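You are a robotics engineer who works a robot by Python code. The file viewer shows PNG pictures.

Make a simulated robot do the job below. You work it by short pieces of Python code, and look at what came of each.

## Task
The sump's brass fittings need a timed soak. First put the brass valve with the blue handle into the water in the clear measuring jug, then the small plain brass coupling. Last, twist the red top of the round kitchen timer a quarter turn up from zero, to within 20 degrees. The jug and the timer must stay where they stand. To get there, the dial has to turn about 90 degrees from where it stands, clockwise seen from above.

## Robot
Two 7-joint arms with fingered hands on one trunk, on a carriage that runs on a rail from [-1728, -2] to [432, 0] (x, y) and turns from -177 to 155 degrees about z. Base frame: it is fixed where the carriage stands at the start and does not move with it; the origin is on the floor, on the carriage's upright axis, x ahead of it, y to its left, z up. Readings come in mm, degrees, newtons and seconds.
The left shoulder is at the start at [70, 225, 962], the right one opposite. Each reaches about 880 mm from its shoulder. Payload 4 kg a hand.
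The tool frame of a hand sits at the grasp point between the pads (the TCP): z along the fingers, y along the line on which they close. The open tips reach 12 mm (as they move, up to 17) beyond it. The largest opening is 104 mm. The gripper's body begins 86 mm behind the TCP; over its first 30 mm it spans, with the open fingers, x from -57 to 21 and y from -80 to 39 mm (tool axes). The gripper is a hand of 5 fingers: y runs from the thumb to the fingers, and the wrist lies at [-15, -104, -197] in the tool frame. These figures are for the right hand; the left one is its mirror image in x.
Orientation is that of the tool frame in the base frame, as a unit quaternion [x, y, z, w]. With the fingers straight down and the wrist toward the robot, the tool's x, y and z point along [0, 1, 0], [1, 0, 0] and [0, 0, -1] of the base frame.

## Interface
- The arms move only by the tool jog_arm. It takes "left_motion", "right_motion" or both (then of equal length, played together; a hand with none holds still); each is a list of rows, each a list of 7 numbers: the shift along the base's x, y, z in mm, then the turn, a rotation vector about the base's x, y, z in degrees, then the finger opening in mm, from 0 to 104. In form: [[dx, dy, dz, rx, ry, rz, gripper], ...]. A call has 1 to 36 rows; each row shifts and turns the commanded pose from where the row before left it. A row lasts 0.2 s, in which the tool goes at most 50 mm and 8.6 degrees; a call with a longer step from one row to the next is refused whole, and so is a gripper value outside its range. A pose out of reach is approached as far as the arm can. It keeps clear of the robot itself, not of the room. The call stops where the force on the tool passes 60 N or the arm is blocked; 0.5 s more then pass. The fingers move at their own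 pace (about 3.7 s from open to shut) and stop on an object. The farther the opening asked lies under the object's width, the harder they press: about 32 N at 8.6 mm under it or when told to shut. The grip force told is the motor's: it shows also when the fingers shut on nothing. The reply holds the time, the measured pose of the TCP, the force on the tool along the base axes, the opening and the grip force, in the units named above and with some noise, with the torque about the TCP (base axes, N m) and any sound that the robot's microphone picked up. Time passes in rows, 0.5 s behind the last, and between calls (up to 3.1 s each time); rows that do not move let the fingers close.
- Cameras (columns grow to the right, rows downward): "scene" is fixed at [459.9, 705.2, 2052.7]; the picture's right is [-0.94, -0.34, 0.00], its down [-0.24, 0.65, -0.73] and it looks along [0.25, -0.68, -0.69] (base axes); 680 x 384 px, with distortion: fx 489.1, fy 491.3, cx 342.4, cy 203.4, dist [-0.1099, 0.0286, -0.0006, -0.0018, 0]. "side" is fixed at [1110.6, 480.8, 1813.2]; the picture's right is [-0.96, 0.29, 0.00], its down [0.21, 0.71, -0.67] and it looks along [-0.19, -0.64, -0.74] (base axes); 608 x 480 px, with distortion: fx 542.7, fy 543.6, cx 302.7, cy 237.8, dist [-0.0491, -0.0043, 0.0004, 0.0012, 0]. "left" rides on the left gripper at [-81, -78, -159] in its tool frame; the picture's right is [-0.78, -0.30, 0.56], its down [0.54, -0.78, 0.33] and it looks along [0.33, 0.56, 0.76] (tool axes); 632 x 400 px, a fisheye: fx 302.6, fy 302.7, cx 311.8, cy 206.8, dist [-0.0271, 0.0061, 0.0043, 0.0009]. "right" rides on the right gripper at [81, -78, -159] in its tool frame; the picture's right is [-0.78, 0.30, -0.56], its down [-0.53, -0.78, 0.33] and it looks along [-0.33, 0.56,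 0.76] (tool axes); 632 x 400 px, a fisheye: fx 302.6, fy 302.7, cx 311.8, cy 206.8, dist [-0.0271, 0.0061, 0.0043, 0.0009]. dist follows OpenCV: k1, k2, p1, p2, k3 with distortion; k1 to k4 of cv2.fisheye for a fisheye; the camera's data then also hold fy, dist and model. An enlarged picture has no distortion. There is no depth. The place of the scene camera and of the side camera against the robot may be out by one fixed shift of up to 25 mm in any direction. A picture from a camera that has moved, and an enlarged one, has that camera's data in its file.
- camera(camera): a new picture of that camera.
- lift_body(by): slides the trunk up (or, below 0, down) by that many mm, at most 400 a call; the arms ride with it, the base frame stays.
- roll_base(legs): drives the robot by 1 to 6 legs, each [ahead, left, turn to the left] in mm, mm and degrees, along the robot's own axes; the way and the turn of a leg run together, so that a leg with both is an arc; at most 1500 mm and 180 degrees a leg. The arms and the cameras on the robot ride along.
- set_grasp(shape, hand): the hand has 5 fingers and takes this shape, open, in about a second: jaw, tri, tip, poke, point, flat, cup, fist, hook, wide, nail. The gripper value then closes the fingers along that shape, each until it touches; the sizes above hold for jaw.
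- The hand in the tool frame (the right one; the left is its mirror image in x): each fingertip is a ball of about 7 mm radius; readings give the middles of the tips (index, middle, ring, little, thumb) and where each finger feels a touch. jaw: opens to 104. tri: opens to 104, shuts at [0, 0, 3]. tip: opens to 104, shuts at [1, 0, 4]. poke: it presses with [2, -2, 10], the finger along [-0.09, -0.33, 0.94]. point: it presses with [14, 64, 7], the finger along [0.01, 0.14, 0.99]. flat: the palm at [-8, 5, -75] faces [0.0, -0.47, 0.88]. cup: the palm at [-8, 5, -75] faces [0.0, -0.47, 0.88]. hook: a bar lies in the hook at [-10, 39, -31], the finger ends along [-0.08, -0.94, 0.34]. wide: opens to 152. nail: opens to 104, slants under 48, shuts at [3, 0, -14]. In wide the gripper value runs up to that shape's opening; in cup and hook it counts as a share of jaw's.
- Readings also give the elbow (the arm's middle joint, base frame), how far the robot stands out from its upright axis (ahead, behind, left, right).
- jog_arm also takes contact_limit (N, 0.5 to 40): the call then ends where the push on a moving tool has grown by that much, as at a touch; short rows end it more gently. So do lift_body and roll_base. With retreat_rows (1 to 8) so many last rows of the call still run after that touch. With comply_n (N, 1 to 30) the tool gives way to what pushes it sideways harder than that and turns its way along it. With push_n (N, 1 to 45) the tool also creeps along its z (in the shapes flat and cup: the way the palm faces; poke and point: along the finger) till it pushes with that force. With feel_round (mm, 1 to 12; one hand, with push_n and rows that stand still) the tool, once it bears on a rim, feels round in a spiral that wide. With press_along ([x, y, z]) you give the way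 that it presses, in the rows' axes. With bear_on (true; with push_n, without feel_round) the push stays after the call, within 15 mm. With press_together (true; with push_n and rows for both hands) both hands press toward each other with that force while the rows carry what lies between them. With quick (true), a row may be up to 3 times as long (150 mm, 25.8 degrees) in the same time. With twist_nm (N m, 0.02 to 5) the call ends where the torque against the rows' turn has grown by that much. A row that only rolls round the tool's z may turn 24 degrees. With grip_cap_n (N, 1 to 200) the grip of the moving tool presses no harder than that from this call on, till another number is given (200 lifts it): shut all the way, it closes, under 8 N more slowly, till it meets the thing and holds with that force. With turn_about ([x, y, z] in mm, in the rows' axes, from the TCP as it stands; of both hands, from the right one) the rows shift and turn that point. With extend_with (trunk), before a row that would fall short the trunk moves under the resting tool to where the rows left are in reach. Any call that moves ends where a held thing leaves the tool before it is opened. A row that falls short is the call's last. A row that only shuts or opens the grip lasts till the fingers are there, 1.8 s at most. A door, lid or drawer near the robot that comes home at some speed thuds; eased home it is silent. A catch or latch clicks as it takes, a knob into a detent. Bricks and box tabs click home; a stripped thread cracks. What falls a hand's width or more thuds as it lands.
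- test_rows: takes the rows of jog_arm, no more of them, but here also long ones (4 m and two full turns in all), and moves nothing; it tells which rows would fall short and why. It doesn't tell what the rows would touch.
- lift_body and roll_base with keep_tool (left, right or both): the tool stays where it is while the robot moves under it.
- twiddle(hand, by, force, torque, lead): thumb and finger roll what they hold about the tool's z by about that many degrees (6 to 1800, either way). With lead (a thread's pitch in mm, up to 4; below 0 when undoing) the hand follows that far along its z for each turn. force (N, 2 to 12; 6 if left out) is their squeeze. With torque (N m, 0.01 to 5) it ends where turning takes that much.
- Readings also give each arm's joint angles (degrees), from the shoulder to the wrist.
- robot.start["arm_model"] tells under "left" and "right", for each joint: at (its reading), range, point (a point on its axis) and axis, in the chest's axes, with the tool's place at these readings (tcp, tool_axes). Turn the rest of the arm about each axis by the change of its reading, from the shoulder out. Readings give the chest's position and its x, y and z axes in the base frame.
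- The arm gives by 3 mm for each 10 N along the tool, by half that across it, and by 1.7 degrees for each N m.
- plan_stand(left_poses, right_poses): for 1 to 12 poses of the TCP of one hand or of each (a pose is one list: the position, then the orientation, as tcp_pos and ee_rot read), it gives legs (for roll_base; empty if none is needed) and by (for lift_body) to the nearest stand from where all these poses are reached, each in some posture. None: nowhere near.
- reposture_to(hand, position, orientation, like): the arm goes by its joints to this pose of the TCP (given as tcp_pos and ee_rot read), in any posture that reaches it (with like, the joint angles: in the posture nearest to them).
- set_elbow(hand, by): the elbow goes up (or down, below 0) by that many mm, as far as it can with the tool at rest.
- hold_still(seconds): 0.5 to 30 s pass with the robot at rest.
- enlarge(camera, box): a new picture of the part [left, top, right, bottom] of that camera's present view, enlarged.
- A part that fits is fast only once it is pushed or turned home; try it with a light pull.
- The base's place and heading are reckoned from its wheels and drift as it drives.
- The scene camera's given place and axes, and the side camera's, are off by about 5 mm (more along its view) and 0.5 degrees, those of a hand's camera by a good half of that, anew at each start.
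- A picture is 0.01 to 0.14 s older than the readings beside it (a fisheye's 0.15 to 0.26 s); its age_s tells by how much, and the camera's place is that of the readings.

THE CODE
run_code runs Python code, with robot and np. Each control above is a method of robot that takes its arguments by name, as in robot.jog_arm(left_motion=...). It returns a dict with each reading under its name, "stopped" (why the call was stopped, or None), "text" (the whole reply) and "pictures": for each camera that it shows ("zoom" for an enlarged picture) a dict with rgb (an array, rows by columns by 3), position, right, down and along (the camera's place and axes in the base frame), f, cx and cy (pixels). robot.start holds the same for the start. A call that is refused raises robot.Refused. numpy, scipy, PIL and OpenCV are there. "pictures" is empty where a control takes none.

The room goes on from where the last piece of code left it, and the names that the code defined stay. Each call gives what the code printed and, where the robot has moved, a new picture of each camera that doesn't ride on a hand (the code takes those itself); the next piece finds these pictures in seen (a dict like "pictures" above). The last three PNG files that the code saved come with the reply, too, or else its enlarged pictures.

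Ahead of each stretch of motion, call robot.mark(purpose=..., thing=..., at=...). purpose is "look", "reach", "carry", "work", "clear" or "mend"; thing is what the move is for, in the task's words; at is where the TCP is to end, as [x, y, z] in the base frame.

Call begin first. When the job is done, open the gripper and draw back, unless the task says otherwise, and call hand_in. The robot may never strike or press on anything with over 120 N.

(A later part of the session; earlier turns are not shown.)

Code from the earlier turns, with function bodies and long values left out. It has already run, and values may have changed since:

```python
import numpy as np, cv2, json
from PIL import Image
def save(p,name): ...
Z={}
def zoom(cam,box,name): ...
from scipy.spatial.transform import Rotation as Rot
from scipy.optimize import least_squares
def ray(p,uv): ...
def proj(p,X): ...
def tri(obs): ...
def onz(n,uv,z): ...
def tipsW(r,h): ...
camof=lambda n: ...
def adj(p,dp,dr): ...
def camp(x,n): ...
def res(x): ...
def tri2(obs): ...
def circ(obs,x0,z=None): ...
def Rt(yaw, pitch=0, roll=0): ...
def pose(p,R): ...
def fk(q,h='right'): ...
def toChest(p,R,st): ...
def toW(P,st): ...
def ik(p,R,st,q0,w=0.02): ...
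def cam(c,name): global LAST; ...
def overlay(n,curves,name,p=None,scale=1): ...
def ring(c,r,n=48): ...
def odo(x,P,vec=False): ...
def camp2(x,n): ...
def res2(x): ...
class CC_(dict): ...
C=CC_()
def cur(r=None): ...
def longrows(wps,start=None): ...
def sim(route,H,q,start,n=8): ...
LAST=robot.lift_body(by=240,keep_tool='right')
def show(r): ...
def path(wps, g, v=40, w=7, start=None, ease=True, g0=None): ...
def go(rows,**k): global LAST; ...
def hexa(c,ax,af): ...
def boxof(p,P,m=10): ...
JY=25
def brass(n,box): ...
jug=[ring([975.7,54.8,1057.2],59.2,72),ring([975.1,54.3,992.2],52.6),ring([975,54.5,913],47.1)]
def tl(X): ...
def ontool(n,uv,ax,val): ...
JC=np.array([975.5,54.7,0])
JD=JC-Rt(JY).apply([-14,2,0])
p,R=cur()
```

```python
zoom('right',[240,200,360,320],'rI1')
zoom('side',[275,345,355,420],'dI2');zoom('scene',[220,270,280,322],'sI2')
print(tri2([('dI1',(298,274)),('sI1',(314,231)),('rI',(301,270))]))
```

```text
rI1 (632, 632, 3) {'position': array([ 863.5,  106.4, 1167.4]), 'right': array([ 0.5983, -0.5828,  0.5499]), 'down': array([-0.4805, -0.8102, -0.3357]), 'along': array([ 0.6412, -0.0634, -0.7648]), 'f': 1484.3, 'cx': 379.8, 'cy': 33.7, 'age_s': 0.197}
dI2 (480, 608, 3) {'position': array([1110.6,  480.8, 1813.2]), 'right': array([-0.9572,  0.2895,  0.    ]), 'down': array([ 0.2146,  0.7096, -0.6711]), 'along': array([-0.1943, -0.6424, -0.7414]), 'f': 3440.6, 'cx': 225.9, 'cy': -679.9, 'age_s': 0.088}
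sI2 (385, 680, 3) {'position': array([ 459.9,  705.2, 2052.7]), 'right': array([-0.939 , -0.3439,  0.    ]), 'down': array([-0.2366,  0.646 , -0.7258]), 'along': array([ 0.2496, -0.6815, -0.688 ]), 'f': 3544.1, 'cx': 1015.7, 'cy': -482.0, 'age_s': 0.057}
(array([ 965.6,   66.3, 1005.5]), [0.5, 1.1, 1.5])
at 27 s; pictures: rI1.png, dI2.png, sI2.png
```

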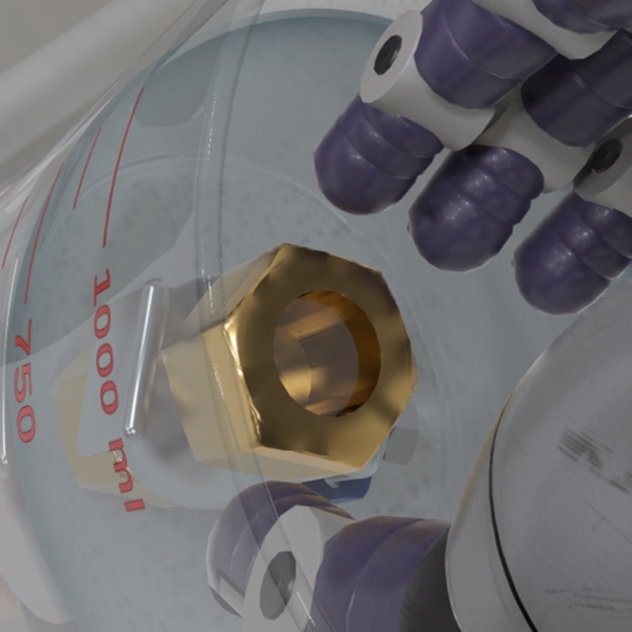

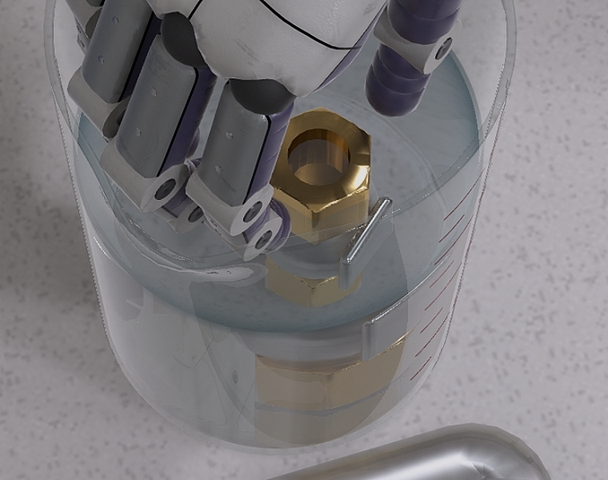

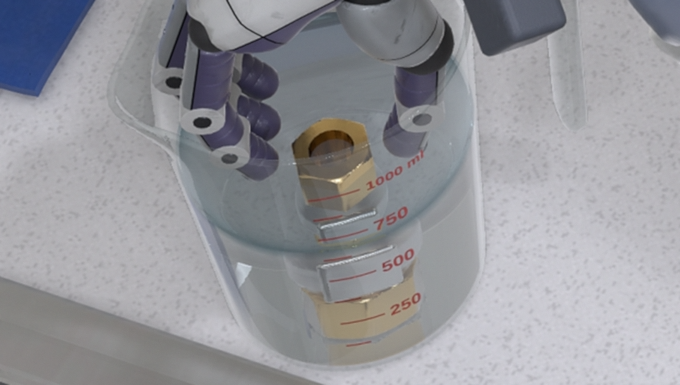

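```python
R5=LAST;p4,R4r=cur(R5)
X,e=tri2([('dI2',(318,157)),('sI2',(331,145)),('rI1',(327,354))]);print(X,e,tl(X))
for uv in [(286,243),(383,272),(418,380),(362,470),(256,450),(225,326)]:
    print(tl(onz(C['rI1'],uv,X[2]-1)))
print('water',circ([('sI2',[(300,255),(240,238),(195,195),(380,247),(440,205),(470,140)]),('dI2',[(260,334),(180,320),(120,270),(340,320),(420,262),(478,130),(455,55),(76,140)]),('rI1',[(320,9),(230,25),(150,75),(75,175)])],[975,55,995,53]))
print('rim',circ([('dI1',[(136,195),(150,145),(408,205),(400,168),(385,270),(350,302)]),('sI1',[(397,152),(380,195),(330,229),(300,234)]),('rI1',[(198,250),(208,130),(240,20),(215,430),(280,600)])],[975,55,1057,58]))
print('foot',tri2([('rI1',(151,285)),('dI2',(345,262)),('sI2',(321,225))]),tri2([('rI1',(131,432)),('dI2',(388,201)),('sI2',(375,211))]))
a=Z['d2']['rgb'].astype(float);b=Z['dI1']['rgb'].astype(float)
Image.fromarray(np.clip(128+3*(b-a),0,255).astype(np.uint8)).save('diff.png')
```

```text
[ 966.9   64.7 1002.6] [0.8, 0.9, 1.6] [-0.9 -2.6  3.9]
[11.6  8.2  5. ]
[-3.6 12.1  4.8]
[-13.9   0.8   4.8]
[ -9.9 -14.1   4.9]
[  5.2 -18.5   5. ]
[15.3 -6.3  5.1]
water (array([975.1,  54.3, 996.4,  54.2]), array([ 0.7, -0.7, -1.8,  3.5,  2.1, -1. , -0.6,  1.5,  0.2, -2.3, -4.8,
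       -1.2,  0.5, -0.7,  2.1,  1.8,  0.9, -0.2]))
rim (array([ 974.5,   54.4, 1059.2,   59.5]), array([-0.1,  0.3, -1.1, -2.2, -0.3,  0.4,  0.1, -0.9, -2.4, -4.3,  2.2,
        2.1,  1.7,  2.6,  2. ]))
foot (array([964.7,  83.7, 979.2]), [1.9, 1.1, 1.0]) (array([948.8,  70.8, 979.6]), [1.3, 1.0, 0.4])
at 27 s; pictures: diff.png
```

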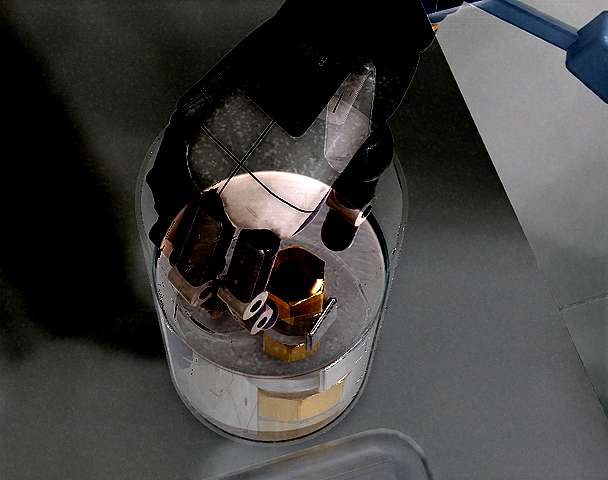

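```python
robot.mark(purpose='mend',thing='brass valve with the blue handle',at=[968,66,1000])
go([[-0.5,-0.25,-3,0,0,0,37],[-0.5,-0.25,-3.3,0,0,0,37]],contact_limit=2.5)
if LAST['stopped'] is None:
    go([[0,0,0,0,0,0,20]]*3,grip_cap_n=20)
cam('right','rJ');zoom('right',[240,200,360,320],'rJ1')
zoom('side',[275,345,355,420],'dJ2');zoom('scene',[220,270,280,322],'sJ2')
```

```text
clock: 28.1
right_tcp_pos: [968.5, 65.6, 1002.5]
right_ee_rot: [0.537, 0.844, 0.001, -0.006]
right_contact_force: [1.8, 0.0, 0.9]
right_moment: [-0.06, 0.14, -0.02]
right_finger_gap: 36.7
right_grip_force: 0.0
right_shape: jaw
right_fingertips: [[5.4, 25.2, 4.7], [-10.6, 25.8, 3.8], [-27.0, 26.1, 1.1], [-41.1, 28.0, -12.0], [-1.2, -25.7, 3.1]]
right_touch: [-, -, -, -, [3.4, -49.9, -51.5]]
right_joint angles: [108.3, 58.5, -111.4, 127.4, -122.8, 70.6, -98.1]
right_elbow: [899.7, -305.0, 1255.7]
right joints allow a turn about the tool's z of: [300.0, -50.0]
robot x, y, heading: [424.4, -1.6, 30.1]
chest position: [423.9, 0.4, 1202.2]
stopped in row 2 (right hand): the force on the tool changed by as much as was asked; the commanded pose now lies on the row's line, as far along as the tool got
rJ1 (632, 632, 3) {'position': array([ 863.5,  104.6, 1164.7]), 'right': array([ 0.6005, -0.582 ,  0.5484]), 'down': array([-0.481 , -0.8108, -0.3337]), 'along': array([ 0.6387, -0.0634, -0.7668]), 'f': 1484.3, 'cx': 379.8, 'cy': 33.7, 'age_s': 0.193}
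dJ2 (480, 608, 3) {'position': array([1110.6,  480.8, 1813.2]), 'right': array([-0.9572,  0.2895,  0.    ]), 'down': array([ 0.2146,  0.7096, -0.6711]), 'along': array([-0.1943, -0.6424, -0.7414]), 'f': 3440.6, 'cx': 225.9, 'cy': -679.9, 'age_s': 0.084}
sJ2 (385, 680, 3) {'position': array([ 459.9,  705.2, 2052.7]), 'right': array([-0.939 , -0.3439,  0.    ]), 'down': array([-0.2366,  0.646 , -0.7258]), 'along': array([ 0.2496, -0.6815, -0.688 ]), 'f': 3544.1, 'cx': 1015.7, 'cy': -482.0, 'age_s': 0.053}
at 28 s; pictures: scene, side, rJ1.png, dJ2.png, sJ2.png
```

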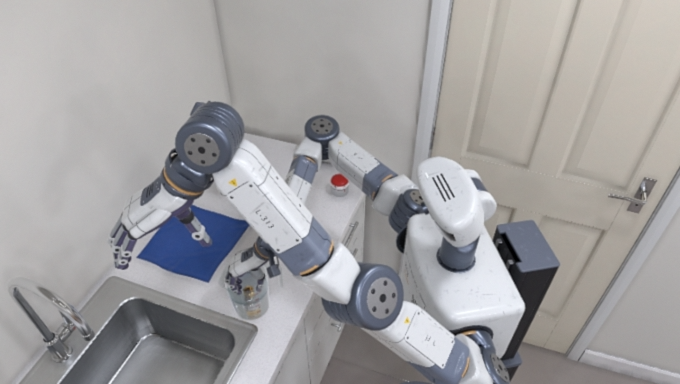

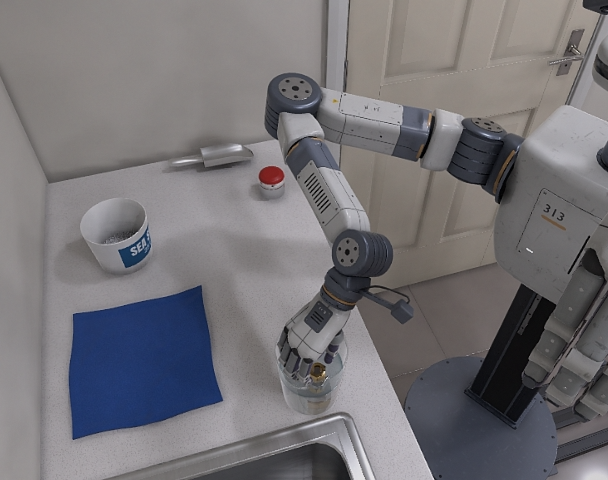

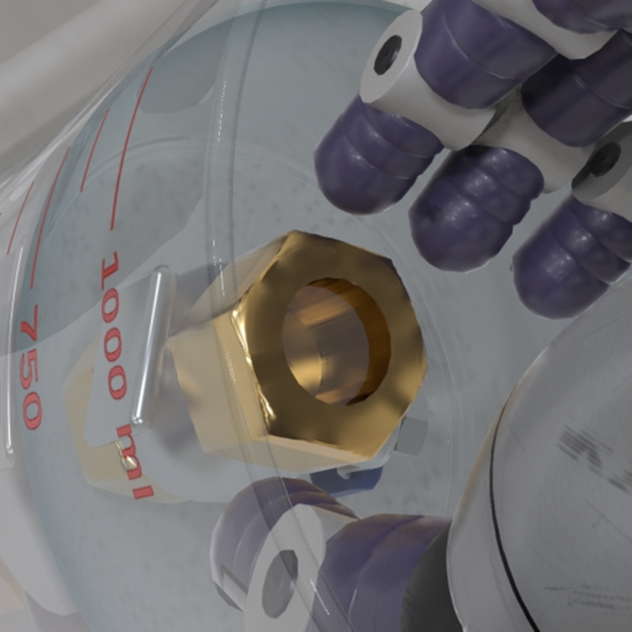

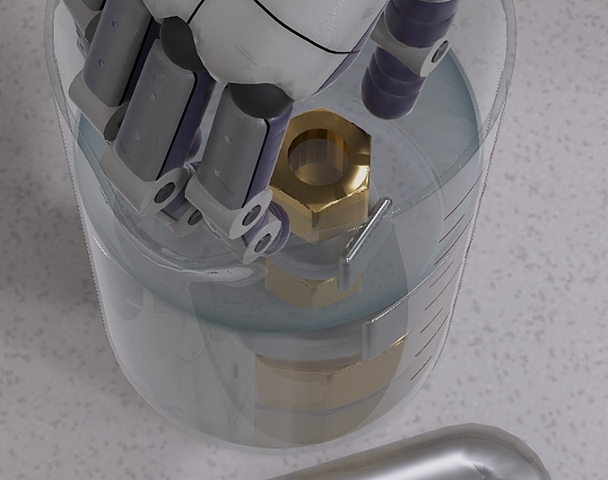

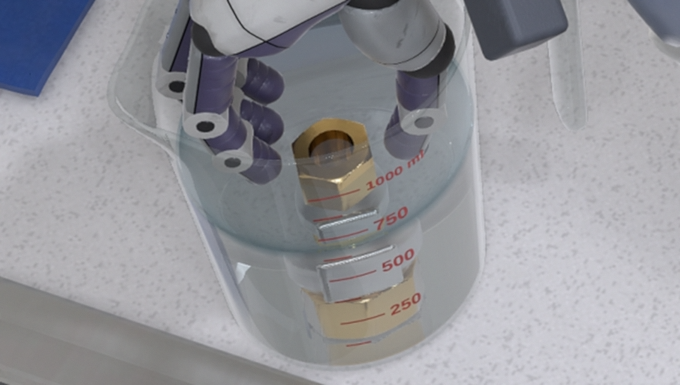

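```python
d=Rt(JY).apply([-0.5,1.5,0])
go([[d[0],d[1],0,0,0,0,32],[0,0,-1.5,0,0,0,32],[0,0,-1.5,0,0,0,32]],contact_limit=3.5)
if LAST['stopped'] is None:
    go([[0,0,0,0,0,0,20]]*4,grip_cap_n=20)
cam('right','rJ');zoom('right',[240,200,360,320],'rJ1')
zoom('side',[275,345,355,420],'dJ2');zoom('scene',[220,270,280,322],'sJ2')
```

```text
clock: 29.2
right_tcp_pos: [969.1, 66.7, 998.7]
right_ee_rot: [0.537, 0.844, 0.001, -0.006]
right_contact_force: [0.2, 0.5, -0.2]
right_moment: [-0.01, 0.01, -0.02]
right_finger_gap: 31.9
right_grip_force: 0.0
right_shape: jaw
right_fingertips: [[5.7, 23.8, 3.8], [-10.6, 23.2, 4.4], [-27.0, 23.9, 0.8], [-41.8, 24.7, -12.2], [0.1, -24.4, 3.6]]
right_joint angles: [107.7, 58.3, -111.5, 127.3, -123.5, 70.4, -97.8]
right_elbow: [901.4, -309.3, 1254.1]
right joints allow a turn about the tool's z of: [300.0, -50.0]
robot x, y, heading: [424.4, -1.6, 30.1]
chest position: [424.0, 0.3, 1202.2]
clock: 30.9
right_tcp_pos: [968.5, 66.7, 999.8]
right_ee_rot: [0.537, 0.844, 0.001, -0.005]
right_contact_force: [0.1, 0.0, -0.2]
right_mean force: [-0.05, 0.03, 0.09]
right_moment: [-0.01, -0.06, 0.05]
right_finger_gap: 18.9
right_grip_force: 1.5
right_shape: jaw
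right_fingertips: [[6.3, 18.0, 5.3], [-11.4, 16.6, 3.3], [-26.7, 10.8, 0.7], [-43.6, 12.9, -12.4], [-1.6, -18.6, 2.3]]
right_touch: [[5.3, 12.9, 5.6], [-5.9, 10.7, 3.0], -, -, [0.0, -11.8, 3.1]]
right_joint angles: [107.7, 58.4, -111.5, 127.3, -123.6, 70.4, -97.8]
right_elbow: [901.4, -309.3, 1254.1]
right joints allow a turn about the tool's z of: [300.0, -50.0]
robot x, y, heading: [424.4, -1.6, 30.1]
chest position: [423.7, 0.2, 1202.2]
rJ1 (632, 632, 3) {'position': array([ 865.2,  104.6, 1161.3]), 'right': array([ 0.5988, -0.5835,  0.5486]), 'down': array([-0.4811, -0.8096, -0.3361]), 'along': array([ 0.6404, -0.0627, -0.7656]), 'f': 1484.3, 'cx': 379.8, 'cy': 33.7, 'age_s': 0.183}
dJ2 (480, 608, 3) {'position': array([1110.6,  480.8, 1813.2]), 'right': array([-0.9572,  0.2895,  0.    ]), 'down': array([ 0.2146,  0.7096, -0.6711]), 'along': array([-0.1943, -0.6424, -0.7414]), 'f': 3440.6, 'cx': 225.9, 'cy': -679.9, 'age_s': 0.075}
sJ2 (385, 680, 3) {'position': array([ 459.9,  705.2, 2052.7]), 'right': array([-0.939 , -0.3439,  0.    ]), 'down': array([-0.2366,  0.646 , -0.7258]), 'along': array([ 0.2496, -0.6815, -0.688 ]), 'f': 3544.1, 'cx': 1015.7, 'cy': -482.0, 'age_s': 0.044}
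at 31 s; pictures: scene, side, rJ1.png, dJ2.png, sJ2.png
```

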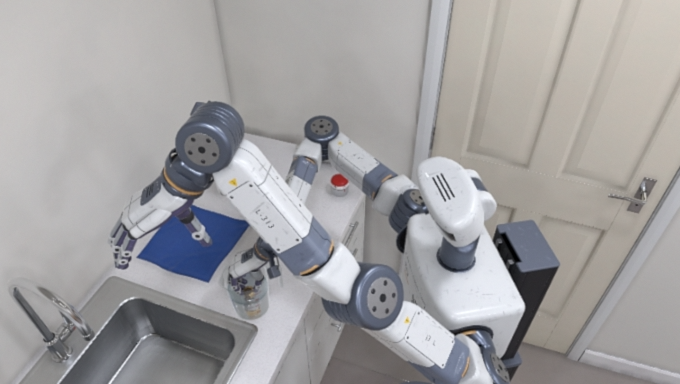

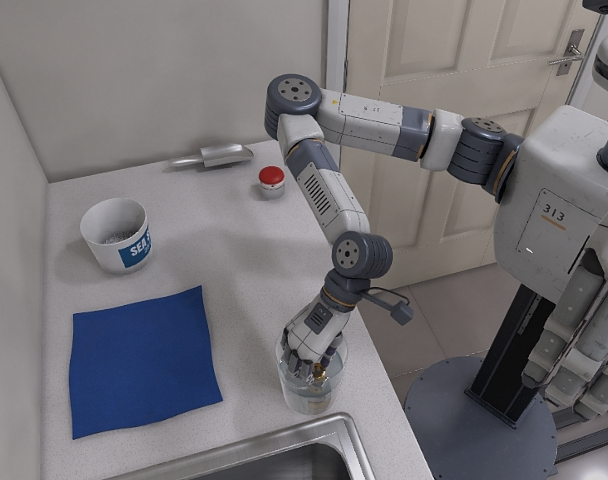

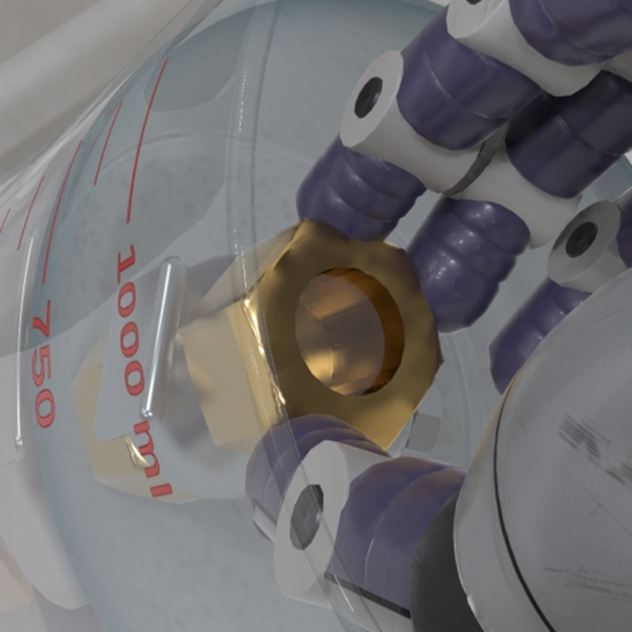

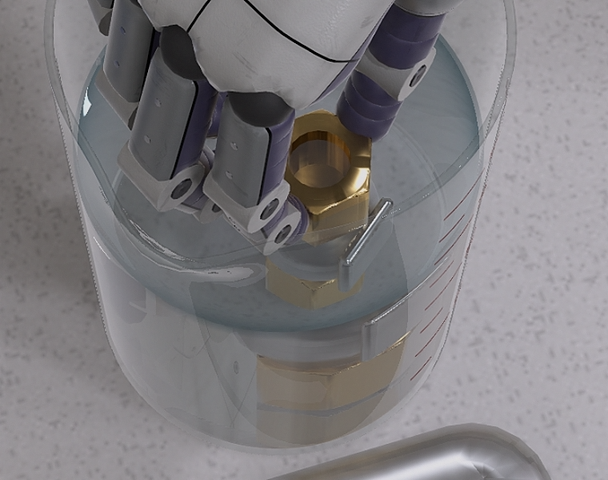

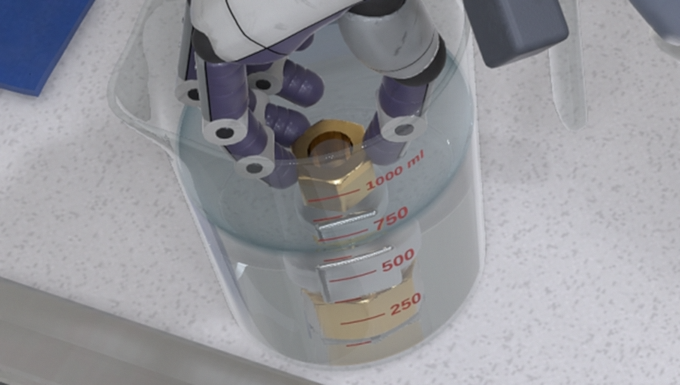

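```python
robot.mark(purpose='mend',thing='brass valve with the blue handle',at=[1011,-226,932])
go([[0,0,0,0,0,0,12]]*2,grip_cap_n=20)
if LAST['right_grip_force']>10:
    go([[0,0,d,0,0,0,12] for d in(3,5,7)])
cam('right','rK');zoom('right',[240,200,360,320],'rK1')
zoom('side',[275,335,355,410],'dK2');zoom('scene',[220,265,280,317],'sK2')
```

```text
clock: 32.0
right_tcp_pos: [968.5, 66.6, 1000.1]
right_ee_rot: [0.537, 0.844, 0.003, -0.003]
right_contact_force: [0.4, 0.1, 1.2]
right_mean force: [0.39, -0.55, 0.38]
right_moment: [0.0, -0.02, -0.02]
right_finger_gap: 14.6
right_grip_force: 9.0
right_shape: jaw
right_fingertips: [[7.0, 18.2, 4.9], [-10.4, 15.3, 4.3], [-27.0, 8.6, 0.2], [-42.7, 10.8, -12.5], [-0.6, -15.9, 3.0]]
right_touch: [[5.4, 14.1, 4.6], [-6.8, 11.1, 3.9], -, -, [0.7, -11.2, 3.0]]
right_joint angles: [107.8, 58.4, -111.5, 127.3, -123.6, 70.4, -97.8]
right_elbow: [901.4, -309.3, 1254.1]
right joints allow a turn about the tool's z of: [300.0, -50.0]
robot x, y, heading: [424.4, -1.6, 30.1]
chest position: [423.6, 0.1, 1202.2]
rK1 (632, 632, 3) {'position': array([ 865.1,  104.4, 1161.5]), 'right': array([ 0.5981, -0.5839,  0.5491]), 'down': array([-0.4809, -0.8094, -0.3369]), 'along': array([ 0.6412, -0.0625, -0.7649]), 'f': 1484.3, 'cx': 379.8, 'cy': 33.7, 'age_s': 0.18}
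dK2 (480, 608, 3) {'position': array([1110.6,  480.8, 1813.2]), 'right': array([-0.9572,  0.2895,  0.    ]), 'down': array([ 0.2146,  0.7096, -0.6711]), 'along': array([-0.1943, -0.6424, -0.7414]), 'f': 3444.5, 'cx': 225.8, 'cy': -616.7, 'age_s': 0.104}
sK2 (385, 680, 3) {'position': array([ 459.9,  705.2, 2052.7]), 'right': array([-0.939 , -0.3439,  0.    ]), 'down': array([-0.2366,  0.646 , -0.7258]), 'along': array([ 0.2496, -0.6815, -0.688 ]), 'f': 3556.2, 'cx': 1017.3, 'cy': -447.5, 'age_s': 0.073}
at 32 s; pictures: scene, side, rK1.png, dK2.png, sK2.png
```

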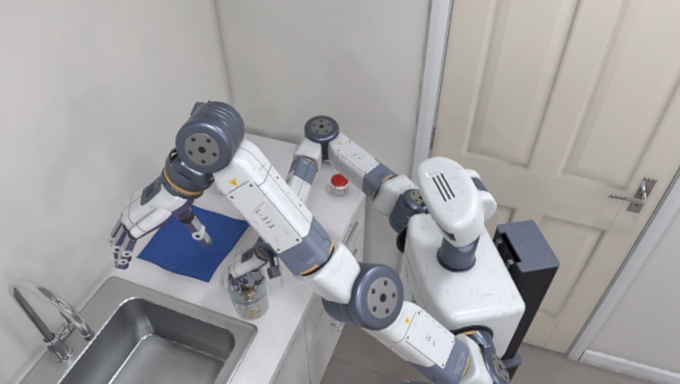

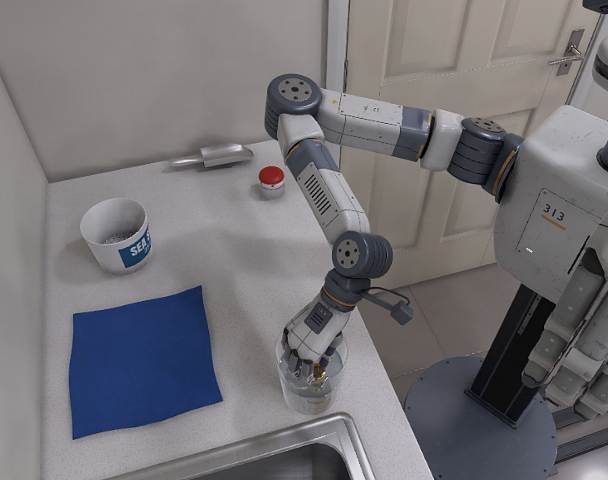

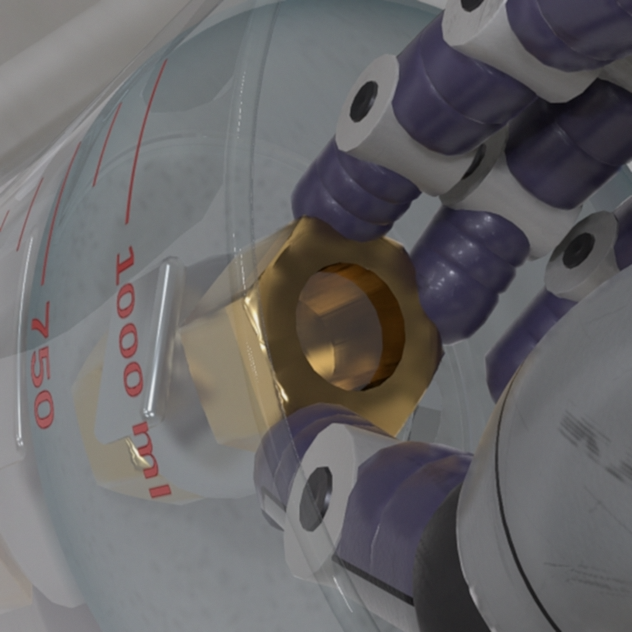

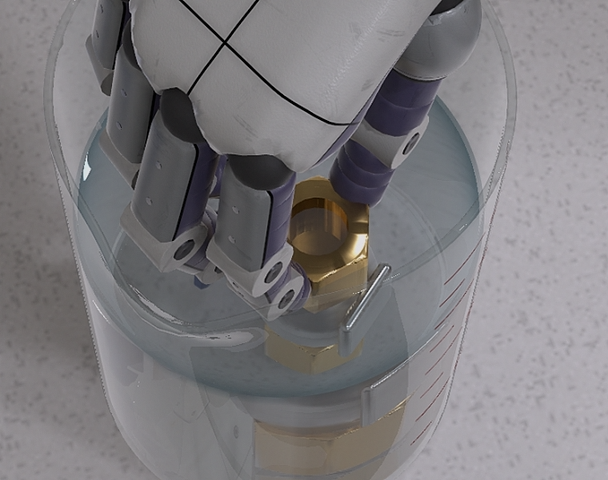

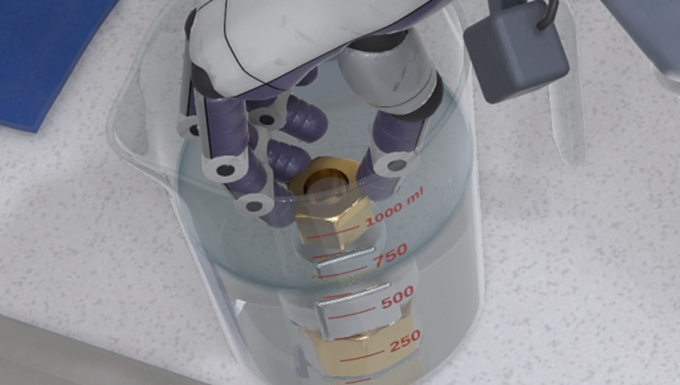

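```python
go([[0,0,d,0,0,0,9] for d in(2,4,6,7,6)])
cam('right','rL');zoom('right',[240,200,360,320],'rL1')
zoom('side',[275,335,355,410],'dL2');zoom('scene',[220,265,280,317],'sL2')
```

```text
clock: 33.5
right_tcp_pos: [969.8, 65.7, 1025.1]
right_ee_rot: [0.537, 0.844, 0.002, -0.004]
right_contact_force: [-0.8, -0.2, -1.5]
right_moment: [0.02, -0.01, -0.02]
right_finger_gap: 12.8
right_grip_force: 16.4
right_shape: jaw
right_fingertips: [[7.6, 18.8, 5.3], [-11.3, 14.3, 4.2], [-27.0, 8.6, 0.2], [-42.7, 10.8, -12.5], [-0.6, -14.5, 3.4]]
right_touch: [[7.3, 14.7, 5.3], [-7.4, 10.6, 4.1], -, -, [-0.3, -9.8, 3.3]]
right_joint angles: [110.3, 58.7, -109.5, 127.2, -119.4, 72.2, -100.1]
right_elbow: [896.5, -306.9, 1263.8]
right joints allow a turn about the tool's z of: [300.0, -40.0]
robot x, y, heading: [424.4, -1.6, 30.1]
chest position: [423.8, 0.2, 1202.2]
rL1 (632, 632, 3) {'position': array([ 864.2,  103.7, 1184.3]), 'right': array([ 0.6002, -0.5824,  0.5483]), 'down': array([-0.4808, -0.8105, -0.3346]), 'along': array([ 0.6393, -0.0628, -0.7664]), 'f': 1484.3, 'cx': 379.8, 'cy': 33.7, 'age_s': 0.175}
dL2 (480, 608, 3) {'position': array([1110.6,  480.8, 1813.2]), 'right': array([-0.9572,  0.2895,  0.    ]), 'down': array([ 0.2146,  0.7096, -0.6711]), 'along': array([-0.1943, -0.6424, -0.7414]), 'f': 3444.5, 'cx': 225.8, 'cy': -616.7, 'age_s': 0.066}
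sL2 (385, 680, 3) {'position': array([ 459.9,  705.2, 2052.7]), 'right': array([-0.939 , -0.3439,  0.    ]), 'down': array([-0.2366,  0.646 , -0.7258]), 'along': array([ 0.2496, -0.6815, -0.688 ]), 'f': 3556.2, 'cx': 1017.3, 'cy': -447.5, 'age_s': 0.102}
at 34 s; pictures: scene, side, rL1.png, dL2.png, sL2.png
```

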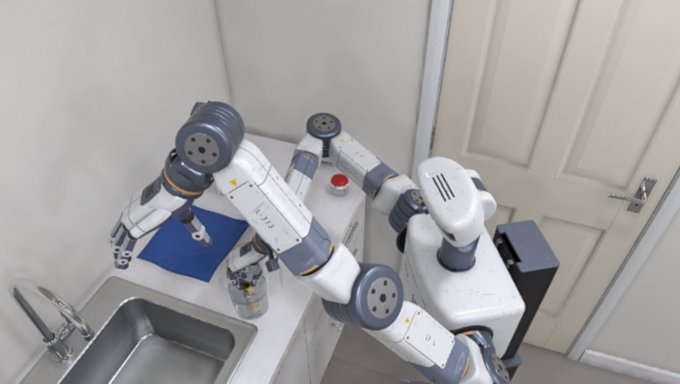

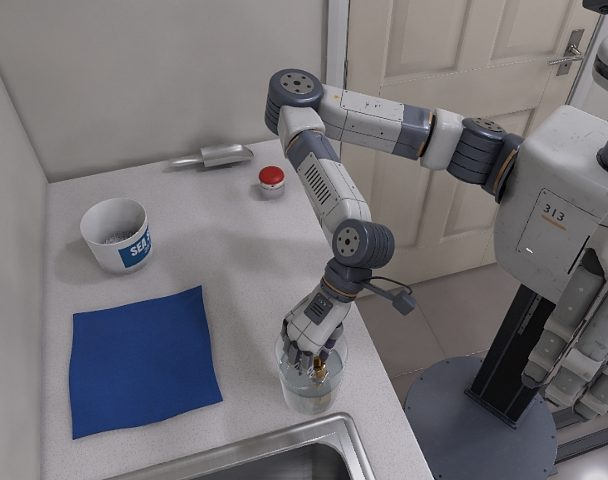

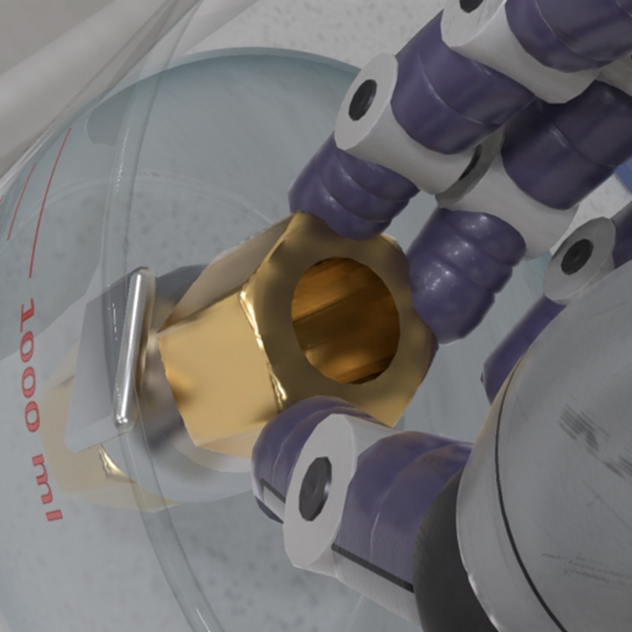

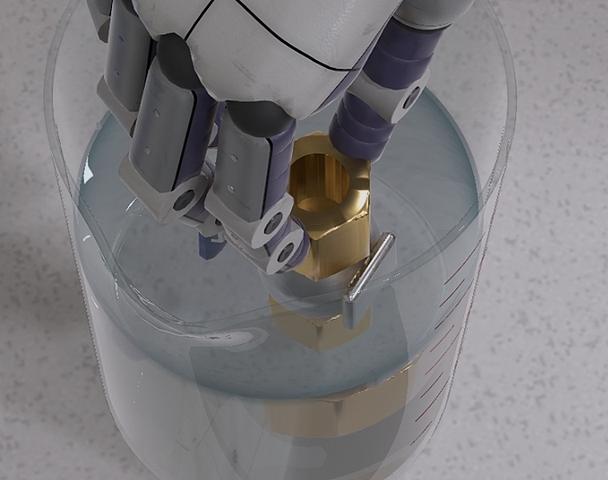

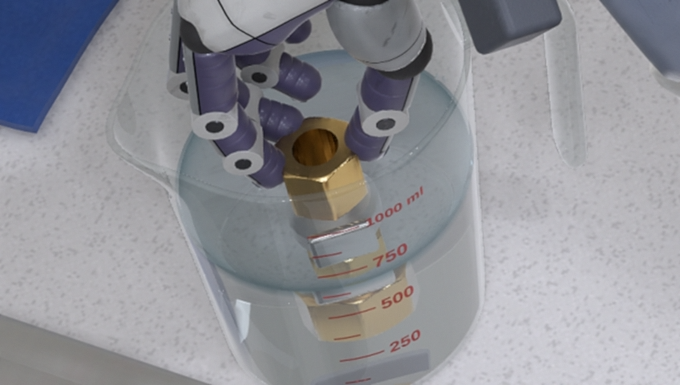

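```python
p,R=cur()
Sxy=np.array([1048,-295.])
wps=[([p[0],p[1],1100],R),([p[0]+1,p[1]-3,1150],R),([990,-30,1160],Rt(JY)),([1025,-170,1115],Rt(JY)),([*Sxy,1008],Rt(JY))]
rows=path(wps,9,v=22)
xw=Rt(JY).apply([1,0,0]);E=np.array([*Sxy,932])+93*xw
t=robot.test_rows(right_motion=longrows([(a,b,9) for a,b in wps]+[([*Sxy,995],Rt(JY),9),(np.array([*Sxy,984])+57*xw,Rt(JY,0,-43),9),(E,Rt(JY,0,-43),9),(E-35*xw+[0,0,27],Rt(JY),9)]))['text'];print(len(rows),t)
if t.startswith('every'):
    go(rows);R6=LAST
    cam('right','rM');zoom('right',[240,200,360,320],'rM1')
    P=np.array([[*Sxy,915],[*Sxy,1040]])
    zoom('side',boxof(Z['side'],P,30),'dM2');zoom('scene',boxof(Z['scene'],P,25),'sM2')
```

```text
27 right hand would fall short: row 5, 6 (row 5: joint 7 at its end (1 is at the shoulder); short by 8.0 mm and 0.0 degrees; another posture of the arm reaches the last pose; with extend_with the robot looks for a place from which the rows are in reach)
right fingertips at the last pose, as now bent (base frame): [[1037.0, -227.0, 954.0], [1040.0, -246.0, 955.0], [1042.0, -263.0, 959.0], [1051.0, -276.0, 971.0], [1010.0, -249.0, 956.0]]
at 34 s; pictures: scene, side
```

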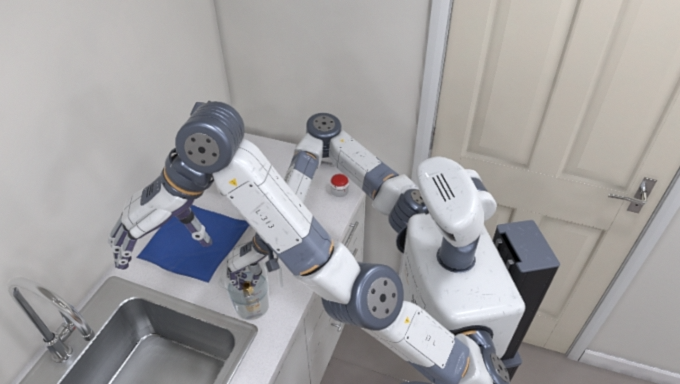

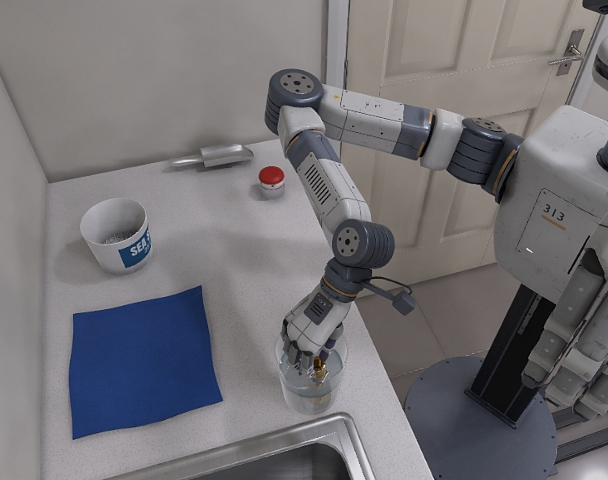

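```python
p,R=cur();SY=0
Sxy=np.array([1030,-340.])
wps=[([p[0],p[1],1100],R),([p[0]+1,p[1]-3,1150],R),([985,-30,1160],Rt(JY-2)),([1012,-190,1110],Rt(10)),([*Sxy,1008],Rt(SY))]
rows=path(wps,9,v=24)
xw=Rt(SY).apply([1,0,0]);E=np.array([*Sxy,932])+93*xw
t=robot.test_rows(right_motion=longrows([(a,b,9) for a,b in wps]+[([*Sxy,995],Rt(SY),9),(np.array([*Sxy,984])+57*xw,Rt(SY,0,-43),9),(E,Rt(SY,0,-43),9),(E-35*xw+[0,0,27],Rt(SY),9)]))['text'];print(len(rows),t)
if t.startswith('every'):
    robot.mark(purpose='mend',thing='brass valve with the blue handle',at=E.tolist())
    go(rows);R6=LAST
    cam('right','rM');zoom('right',[240,200,360,320],'rM1')
    P=np.array([[*Sxy,915],[*Sxy,1040]])
    zoom('side',boxof(Z['side'],P,30),'dM2');zoom('scene',boxof(Z['scene'],P,25),'sM2')
```

```text
26 every row is in reach
right fingertips at the last pose, as now bent (base frame): [[1048.0, -274.0, 954.0], [1043.0, -293.0, 955.0], [1038.0, -309.0, 959.0], [1040.0, -325.0, 971.0], [1014.0, -283.0, 956.0]]
clock: 39.2
right_tcp_pos: [1030.5, -339.0, 1006.3]
right_ee_rot: [0.707, 0.707, 0.001, 0.001]
right_contact_force: [-0.1, 0.6, -2.3]
right_moment: [-0.02, 0.0, 0.0]
right_finger_gap: 12.8
right_grip_force: 15.0
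right_shape: jaw
right_fingertips: [[5.9, 18.8, 4.9], [-11.3, 14.3, 4.2], [-27.0, 8.6, 0.2], [-42.7, 10.8, -12.5], [-0.1, -16.1, 2.9]]
right_touch: [[4.3, 14.8, 5.1], [-8.0, 11.3, 4.5], -, -, [-0.7, -10.7, 3.2]]
right_joint angles: [123.3, 119.2, -108.6, 116.7, -117.0, 73.9, -151.3]
right_elbow: [644.7, -487.0, 1112.6]
right joints allow a turn about the tool's z of: [80.0, -10.0]
robot x, y, heading: [424.4, -1.6, 30.1]
chest position: [424.9, -0.2, 1202.9]
rM1 (632, 632, 3) {'position': array([ 950.9, -260. , 1166. ]), 'right': array([ 0.2944, -0.7759,  0.5579]), 'down': array([-0.777 , -0.5342, -0.333 ]), 'along': array([ 0.5565, -0.3355, -0.7601]), 'f': 1484.3, 'cx': 379.8, 'cy': 33.7, 'age_s': 0.189}
dM2 (480, 608, 3) {'position': array([1110.6,  480.8, 1813.2]), 'right': array([-0.9572,  0.2895,  0.    ]), 'down': array([ 0.2146,  0.7096, -0.6711]), 'along': array([-0.1943, -0.6424, -0.7414]), 'f': 2575.5, 'cx': 664.2, 'cy': 331.9, 'age_s': 0.08}
sM2 (385, 680, 3) {'position': array([ 459.9,  705.2, 2052.7]), 'right': array([-0.939 , -0.3439,  0.    ]), 'down': array([-0.2366,  0.646 , -0.7258]), 'along': array([ 0.2496, -0.6815, -0.688 ]), 'f': 2385.8, 'cx': 605.9, 'cy': 240.5, 'age_s': 0.049}
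at 39 s; pictures: scene, side, rM1.png, dM2.png, sM2.png
```

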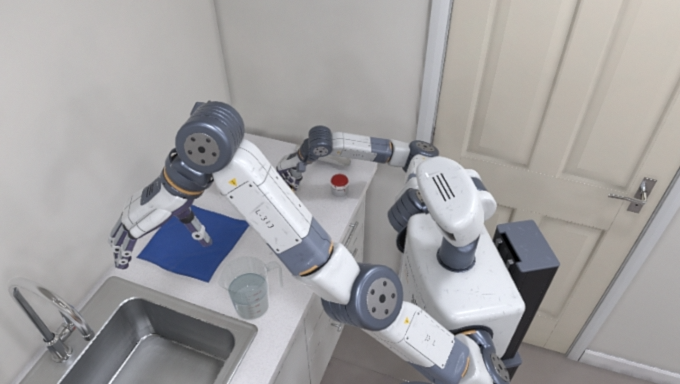

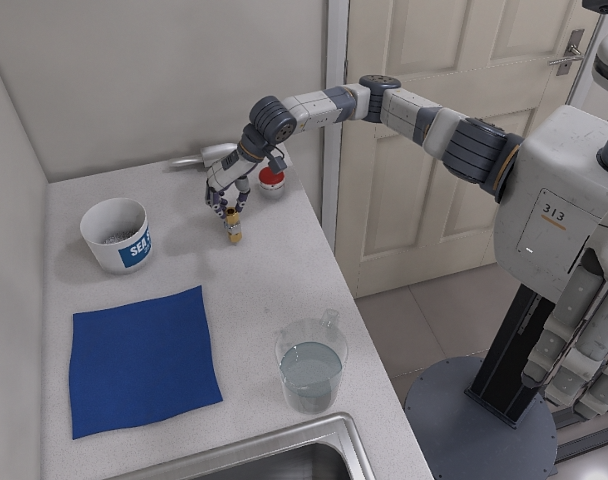

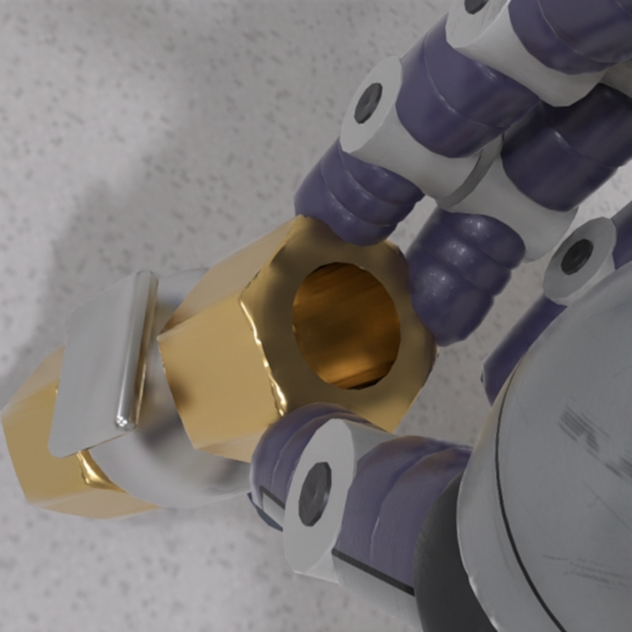

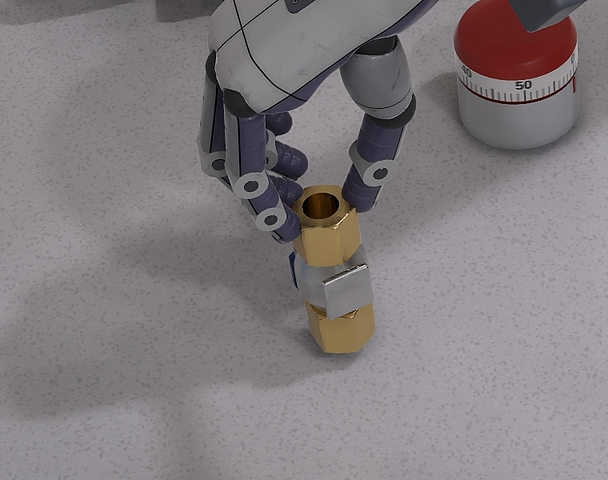

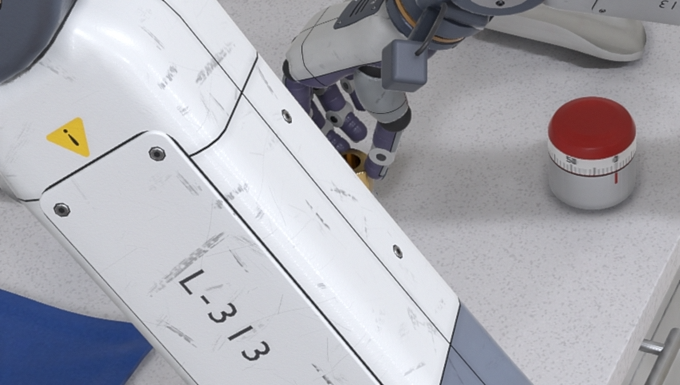

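```python
p4,R4r=cur(R6)
for k,(a,b) in {'hole':((346,326),(321,206)),'vtop':((245,293),(310,229)),'vmid':((160,337),(313,266)),'f1':((143,272),(324,279)),'f2':((125,428),(368,265)),'f3':((50,456),(373,305)),'vbot':((2,414),(326,353)),'vbot2':((26,498),(358,351))}.items():
    X,e=tri2([('rM1',a),('dM2',b)]);print(k,X,tl(X),e)
```

```text
hole [1030.2 -340.8 1005.7] [-1.8 -0.3  0.6] [0.1, 0.1]
vtop [1034.6 -332.7  996.7] [6.3 4.1 9.6] [4.1, 4.1]
vmid [1034.5 -333.7  971.5] [ 5.3  3.9 34.8] [5.3, 5.3]
f1 [1034.9 -321.8  978.5] [17.2  4.3 27.8] [0.9, 0.9]
f2 [1014.4 -329.   975. ] [ 10.  -16.2  31.3] [0.2, 0.2]
f3 [1014.3 -329.7  947.6] [  9.3 -16.4  58.7] [0.1, 0.1]
vbot [1032.8 -333.5  912.4] [ 5.5  2.  93.9] [6.8, 6.8]
vbot2 [1020.6 -344.8  900.7] [ -5.8 -10.2 105.6] [2.1, 2.1]
at 39 s; pictures: none, as the robot has not moved
```

```python
def vx(a,z):return [15.6*np.cos(np.radians(a)),15.6*np.sin(np.radians(a)),z]
def obsv(L):return [('rM1',vx(60,1.3),(245,293)),('rM1',vx(60,24),(160,337)),('rM1',vx(0,1.3),(280,418)),('rM1',vx(0,24),(191,445)),('rM1',vx(120,1.3),(302,215)),('rM1',vx(60,L-1.3),(2,414)),('rM1',vx(0,L-1.3),(26,498)),('rM1',[0,0,0],(346,326)),('dM2',[0,0,0],(321,206)),('dM2',vx(60,L-1.3),(326,353)),('dM2',vx(0,L-1.3),(358,351))]
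def f(q):
    Rv=Rot.from_rotvec(q[3:6]);return np.concatenate([(proj(C[n],p4+R4r.apply(q[:3]+Rv.apply(m)))[0]-uv)/(3 if n[0]=='r' else 2.5) for n,m,uv in obsv(q[6])]+[[(q[6]-84)/1.5]])
s=least_squares(f,[0,0,0,0,0,-.3,84]);q=s.x;Rv=Rot.from_rotvec(q[3:6]);print(q[:3],np.degrees(q[3:6]),q[6],s.fun.round(1))
edge=np.array([q[:3]+Rv.apply(vx(a,q[6]-1)) for a in range(0,360,60)]);print(edge.round(1), (q[:3]+Rv.apply([-34,0,q[6]])).round(1))
```

```text
[-4.70095241  2.12690362  6.63203793] [  1.25235321  -0.32578486 -72.4074777 ] 88.83758828714262 [-1.7  1.9  1.5 -1.3 -1.4 -1.   1.8 -1.5  0.9  1.9  1.6 -2.8  1.6 -1.5
 -0.3  0.7 -2.   2.6  9.7  4.   4.6 -3.9  3.2]
[[ -1.4 -13.9  94.3]
 [  9.1  -2.4  94.7]
 [  4.4  12.5  94.8]
 [-10.9  15.8  94.6]
 [-21.4   4.3  94.2]
 [-16.7 -10.6  94.1]] [-16.4  33.3  95.7]
at 39 s; pictures: none, as the robot has not moved
```

```python
def obsv(L):return [('rM1',vx(0,1.3),(245,293)),('rM1',vx(0,24),(160,337)),('rM1',vx(-60,1.3),(280,418)),('rM1',vx(-60,24),(191,445)),('rM1',vx(60,1.3),(302,215)),('rM1',vx(0,L-1.3),(2,414)),('rM1',vx(-60,L-1.3),(26,498)),('rM1',[0,0,0],(346,326)),('dM2',[0,0,0],(321,206)),('dM2',vx(60,L-1.3),(326,353)),('dM2',vx(0,L-1.3),(358,351))]
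s=least_squares(f,[0,0,0,0,0,-.3,84]);q=s.x;Rv=Rot.from_rotvec(q[3:6]);print(q[:3],np.degrees(q[3:6]),q[6],s.fun.round(1))
edge=np.array([q[:3]+Rv.apply(vx(a,q[6]-1)) for a in range(0,360,60)]);print(edge.round(1), (q[:3]+Rv.apply([-34,0,q[6]])).round(1))
```

```text
[-2.43720014  0.22309146  1.51557615] [  2.31049016   0.17262328 -13.11594791] 83.85852316246877 [-1.5  1.1 -0.3 -0.7 -0.2 -0.7  0.9  0.   0.8  0.3 -0.5 -1.2  0.2  1.3
  0.6 -0.1 -0.4  0.4 -0.2 -0.3  0.3  0.2 -0.1]
[[ 12.6  -6.7  84.2]
 [  8.1   8.3  84.8]
 [ -7.1  11.8  84.9]
 [-17.8   0.4  84.4]
 [-13.2 -14.5  83.8]
 [  2.  -18.   83.7]] [-35.7   4.6  85.6]
at 39 s; pictures: none, as the robot has not moved
```

```python
go([[0,0,d,0,0,0,9] for d in(-3,-2,-1.5,-1,-1,-1,-1,-1)],contact_limit=1.8)
cam('right','rN');zoom('right',[240,200,360,320],'rN1')
```

```text
clock: 41.7
right_tcp_pos: [1030.3, -340.8, 996.5]
right_ee_rot: [0.707, 0.707, 0.001, 0.001]
right_contact_force: [0.2, -0.3, -2.6]
right_moment: [0.01, -0.01, 0.03]
right_finger_gap: 12.8
right_grip_force: 14.4
right_shape: jaw
right_fingertips: [[5.9, 18.8, 4.9], [-11.3, 14.3, 4.2], [-27.0, 8.6, 0.2], [-42.7, 10.8, -12.5], [-0.1, -16.1, 2.9]]
right_touch: [[5.1, 15.5, 4.3], [-7.8, 10.9, 4.5], -, -, [-0.6, -9.9, 3.7]]
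right_joint angles: [122.4, 119.7, -109.7, 116.6, -117.7, 72.1, -151.1]
right_elbow: [643.1, -486.9, 1113.8]
right joints allow a turn about the tool's z of: [90.0, -10.0]
robot x, y, heading: [424.4, -1.6, 30.1]
chest position: [425.0, -0.0, 1202.9]
stopped in row 8 (right hand): the force on the tool changed by as much as was asked; the commanded pose now lies on the row's line, as far along as the tool got
rN1 (632, 632, 3) {'position': array([ 951. , -260.3, 1156.5]), 'right': array([ 0.2946, -0.7748,  0.5594]), 'down': array([-0.7767, -0.5352, -0.3323]), 'along': array([ 0.5568, -0.3366, -0.7594]), 'f': 1484.3, 'cx': 379.8, 'cy': 33.7, 'age_s': 0.194}
at 42 s; pictures: scene, side, rN.png, rN1.png
```

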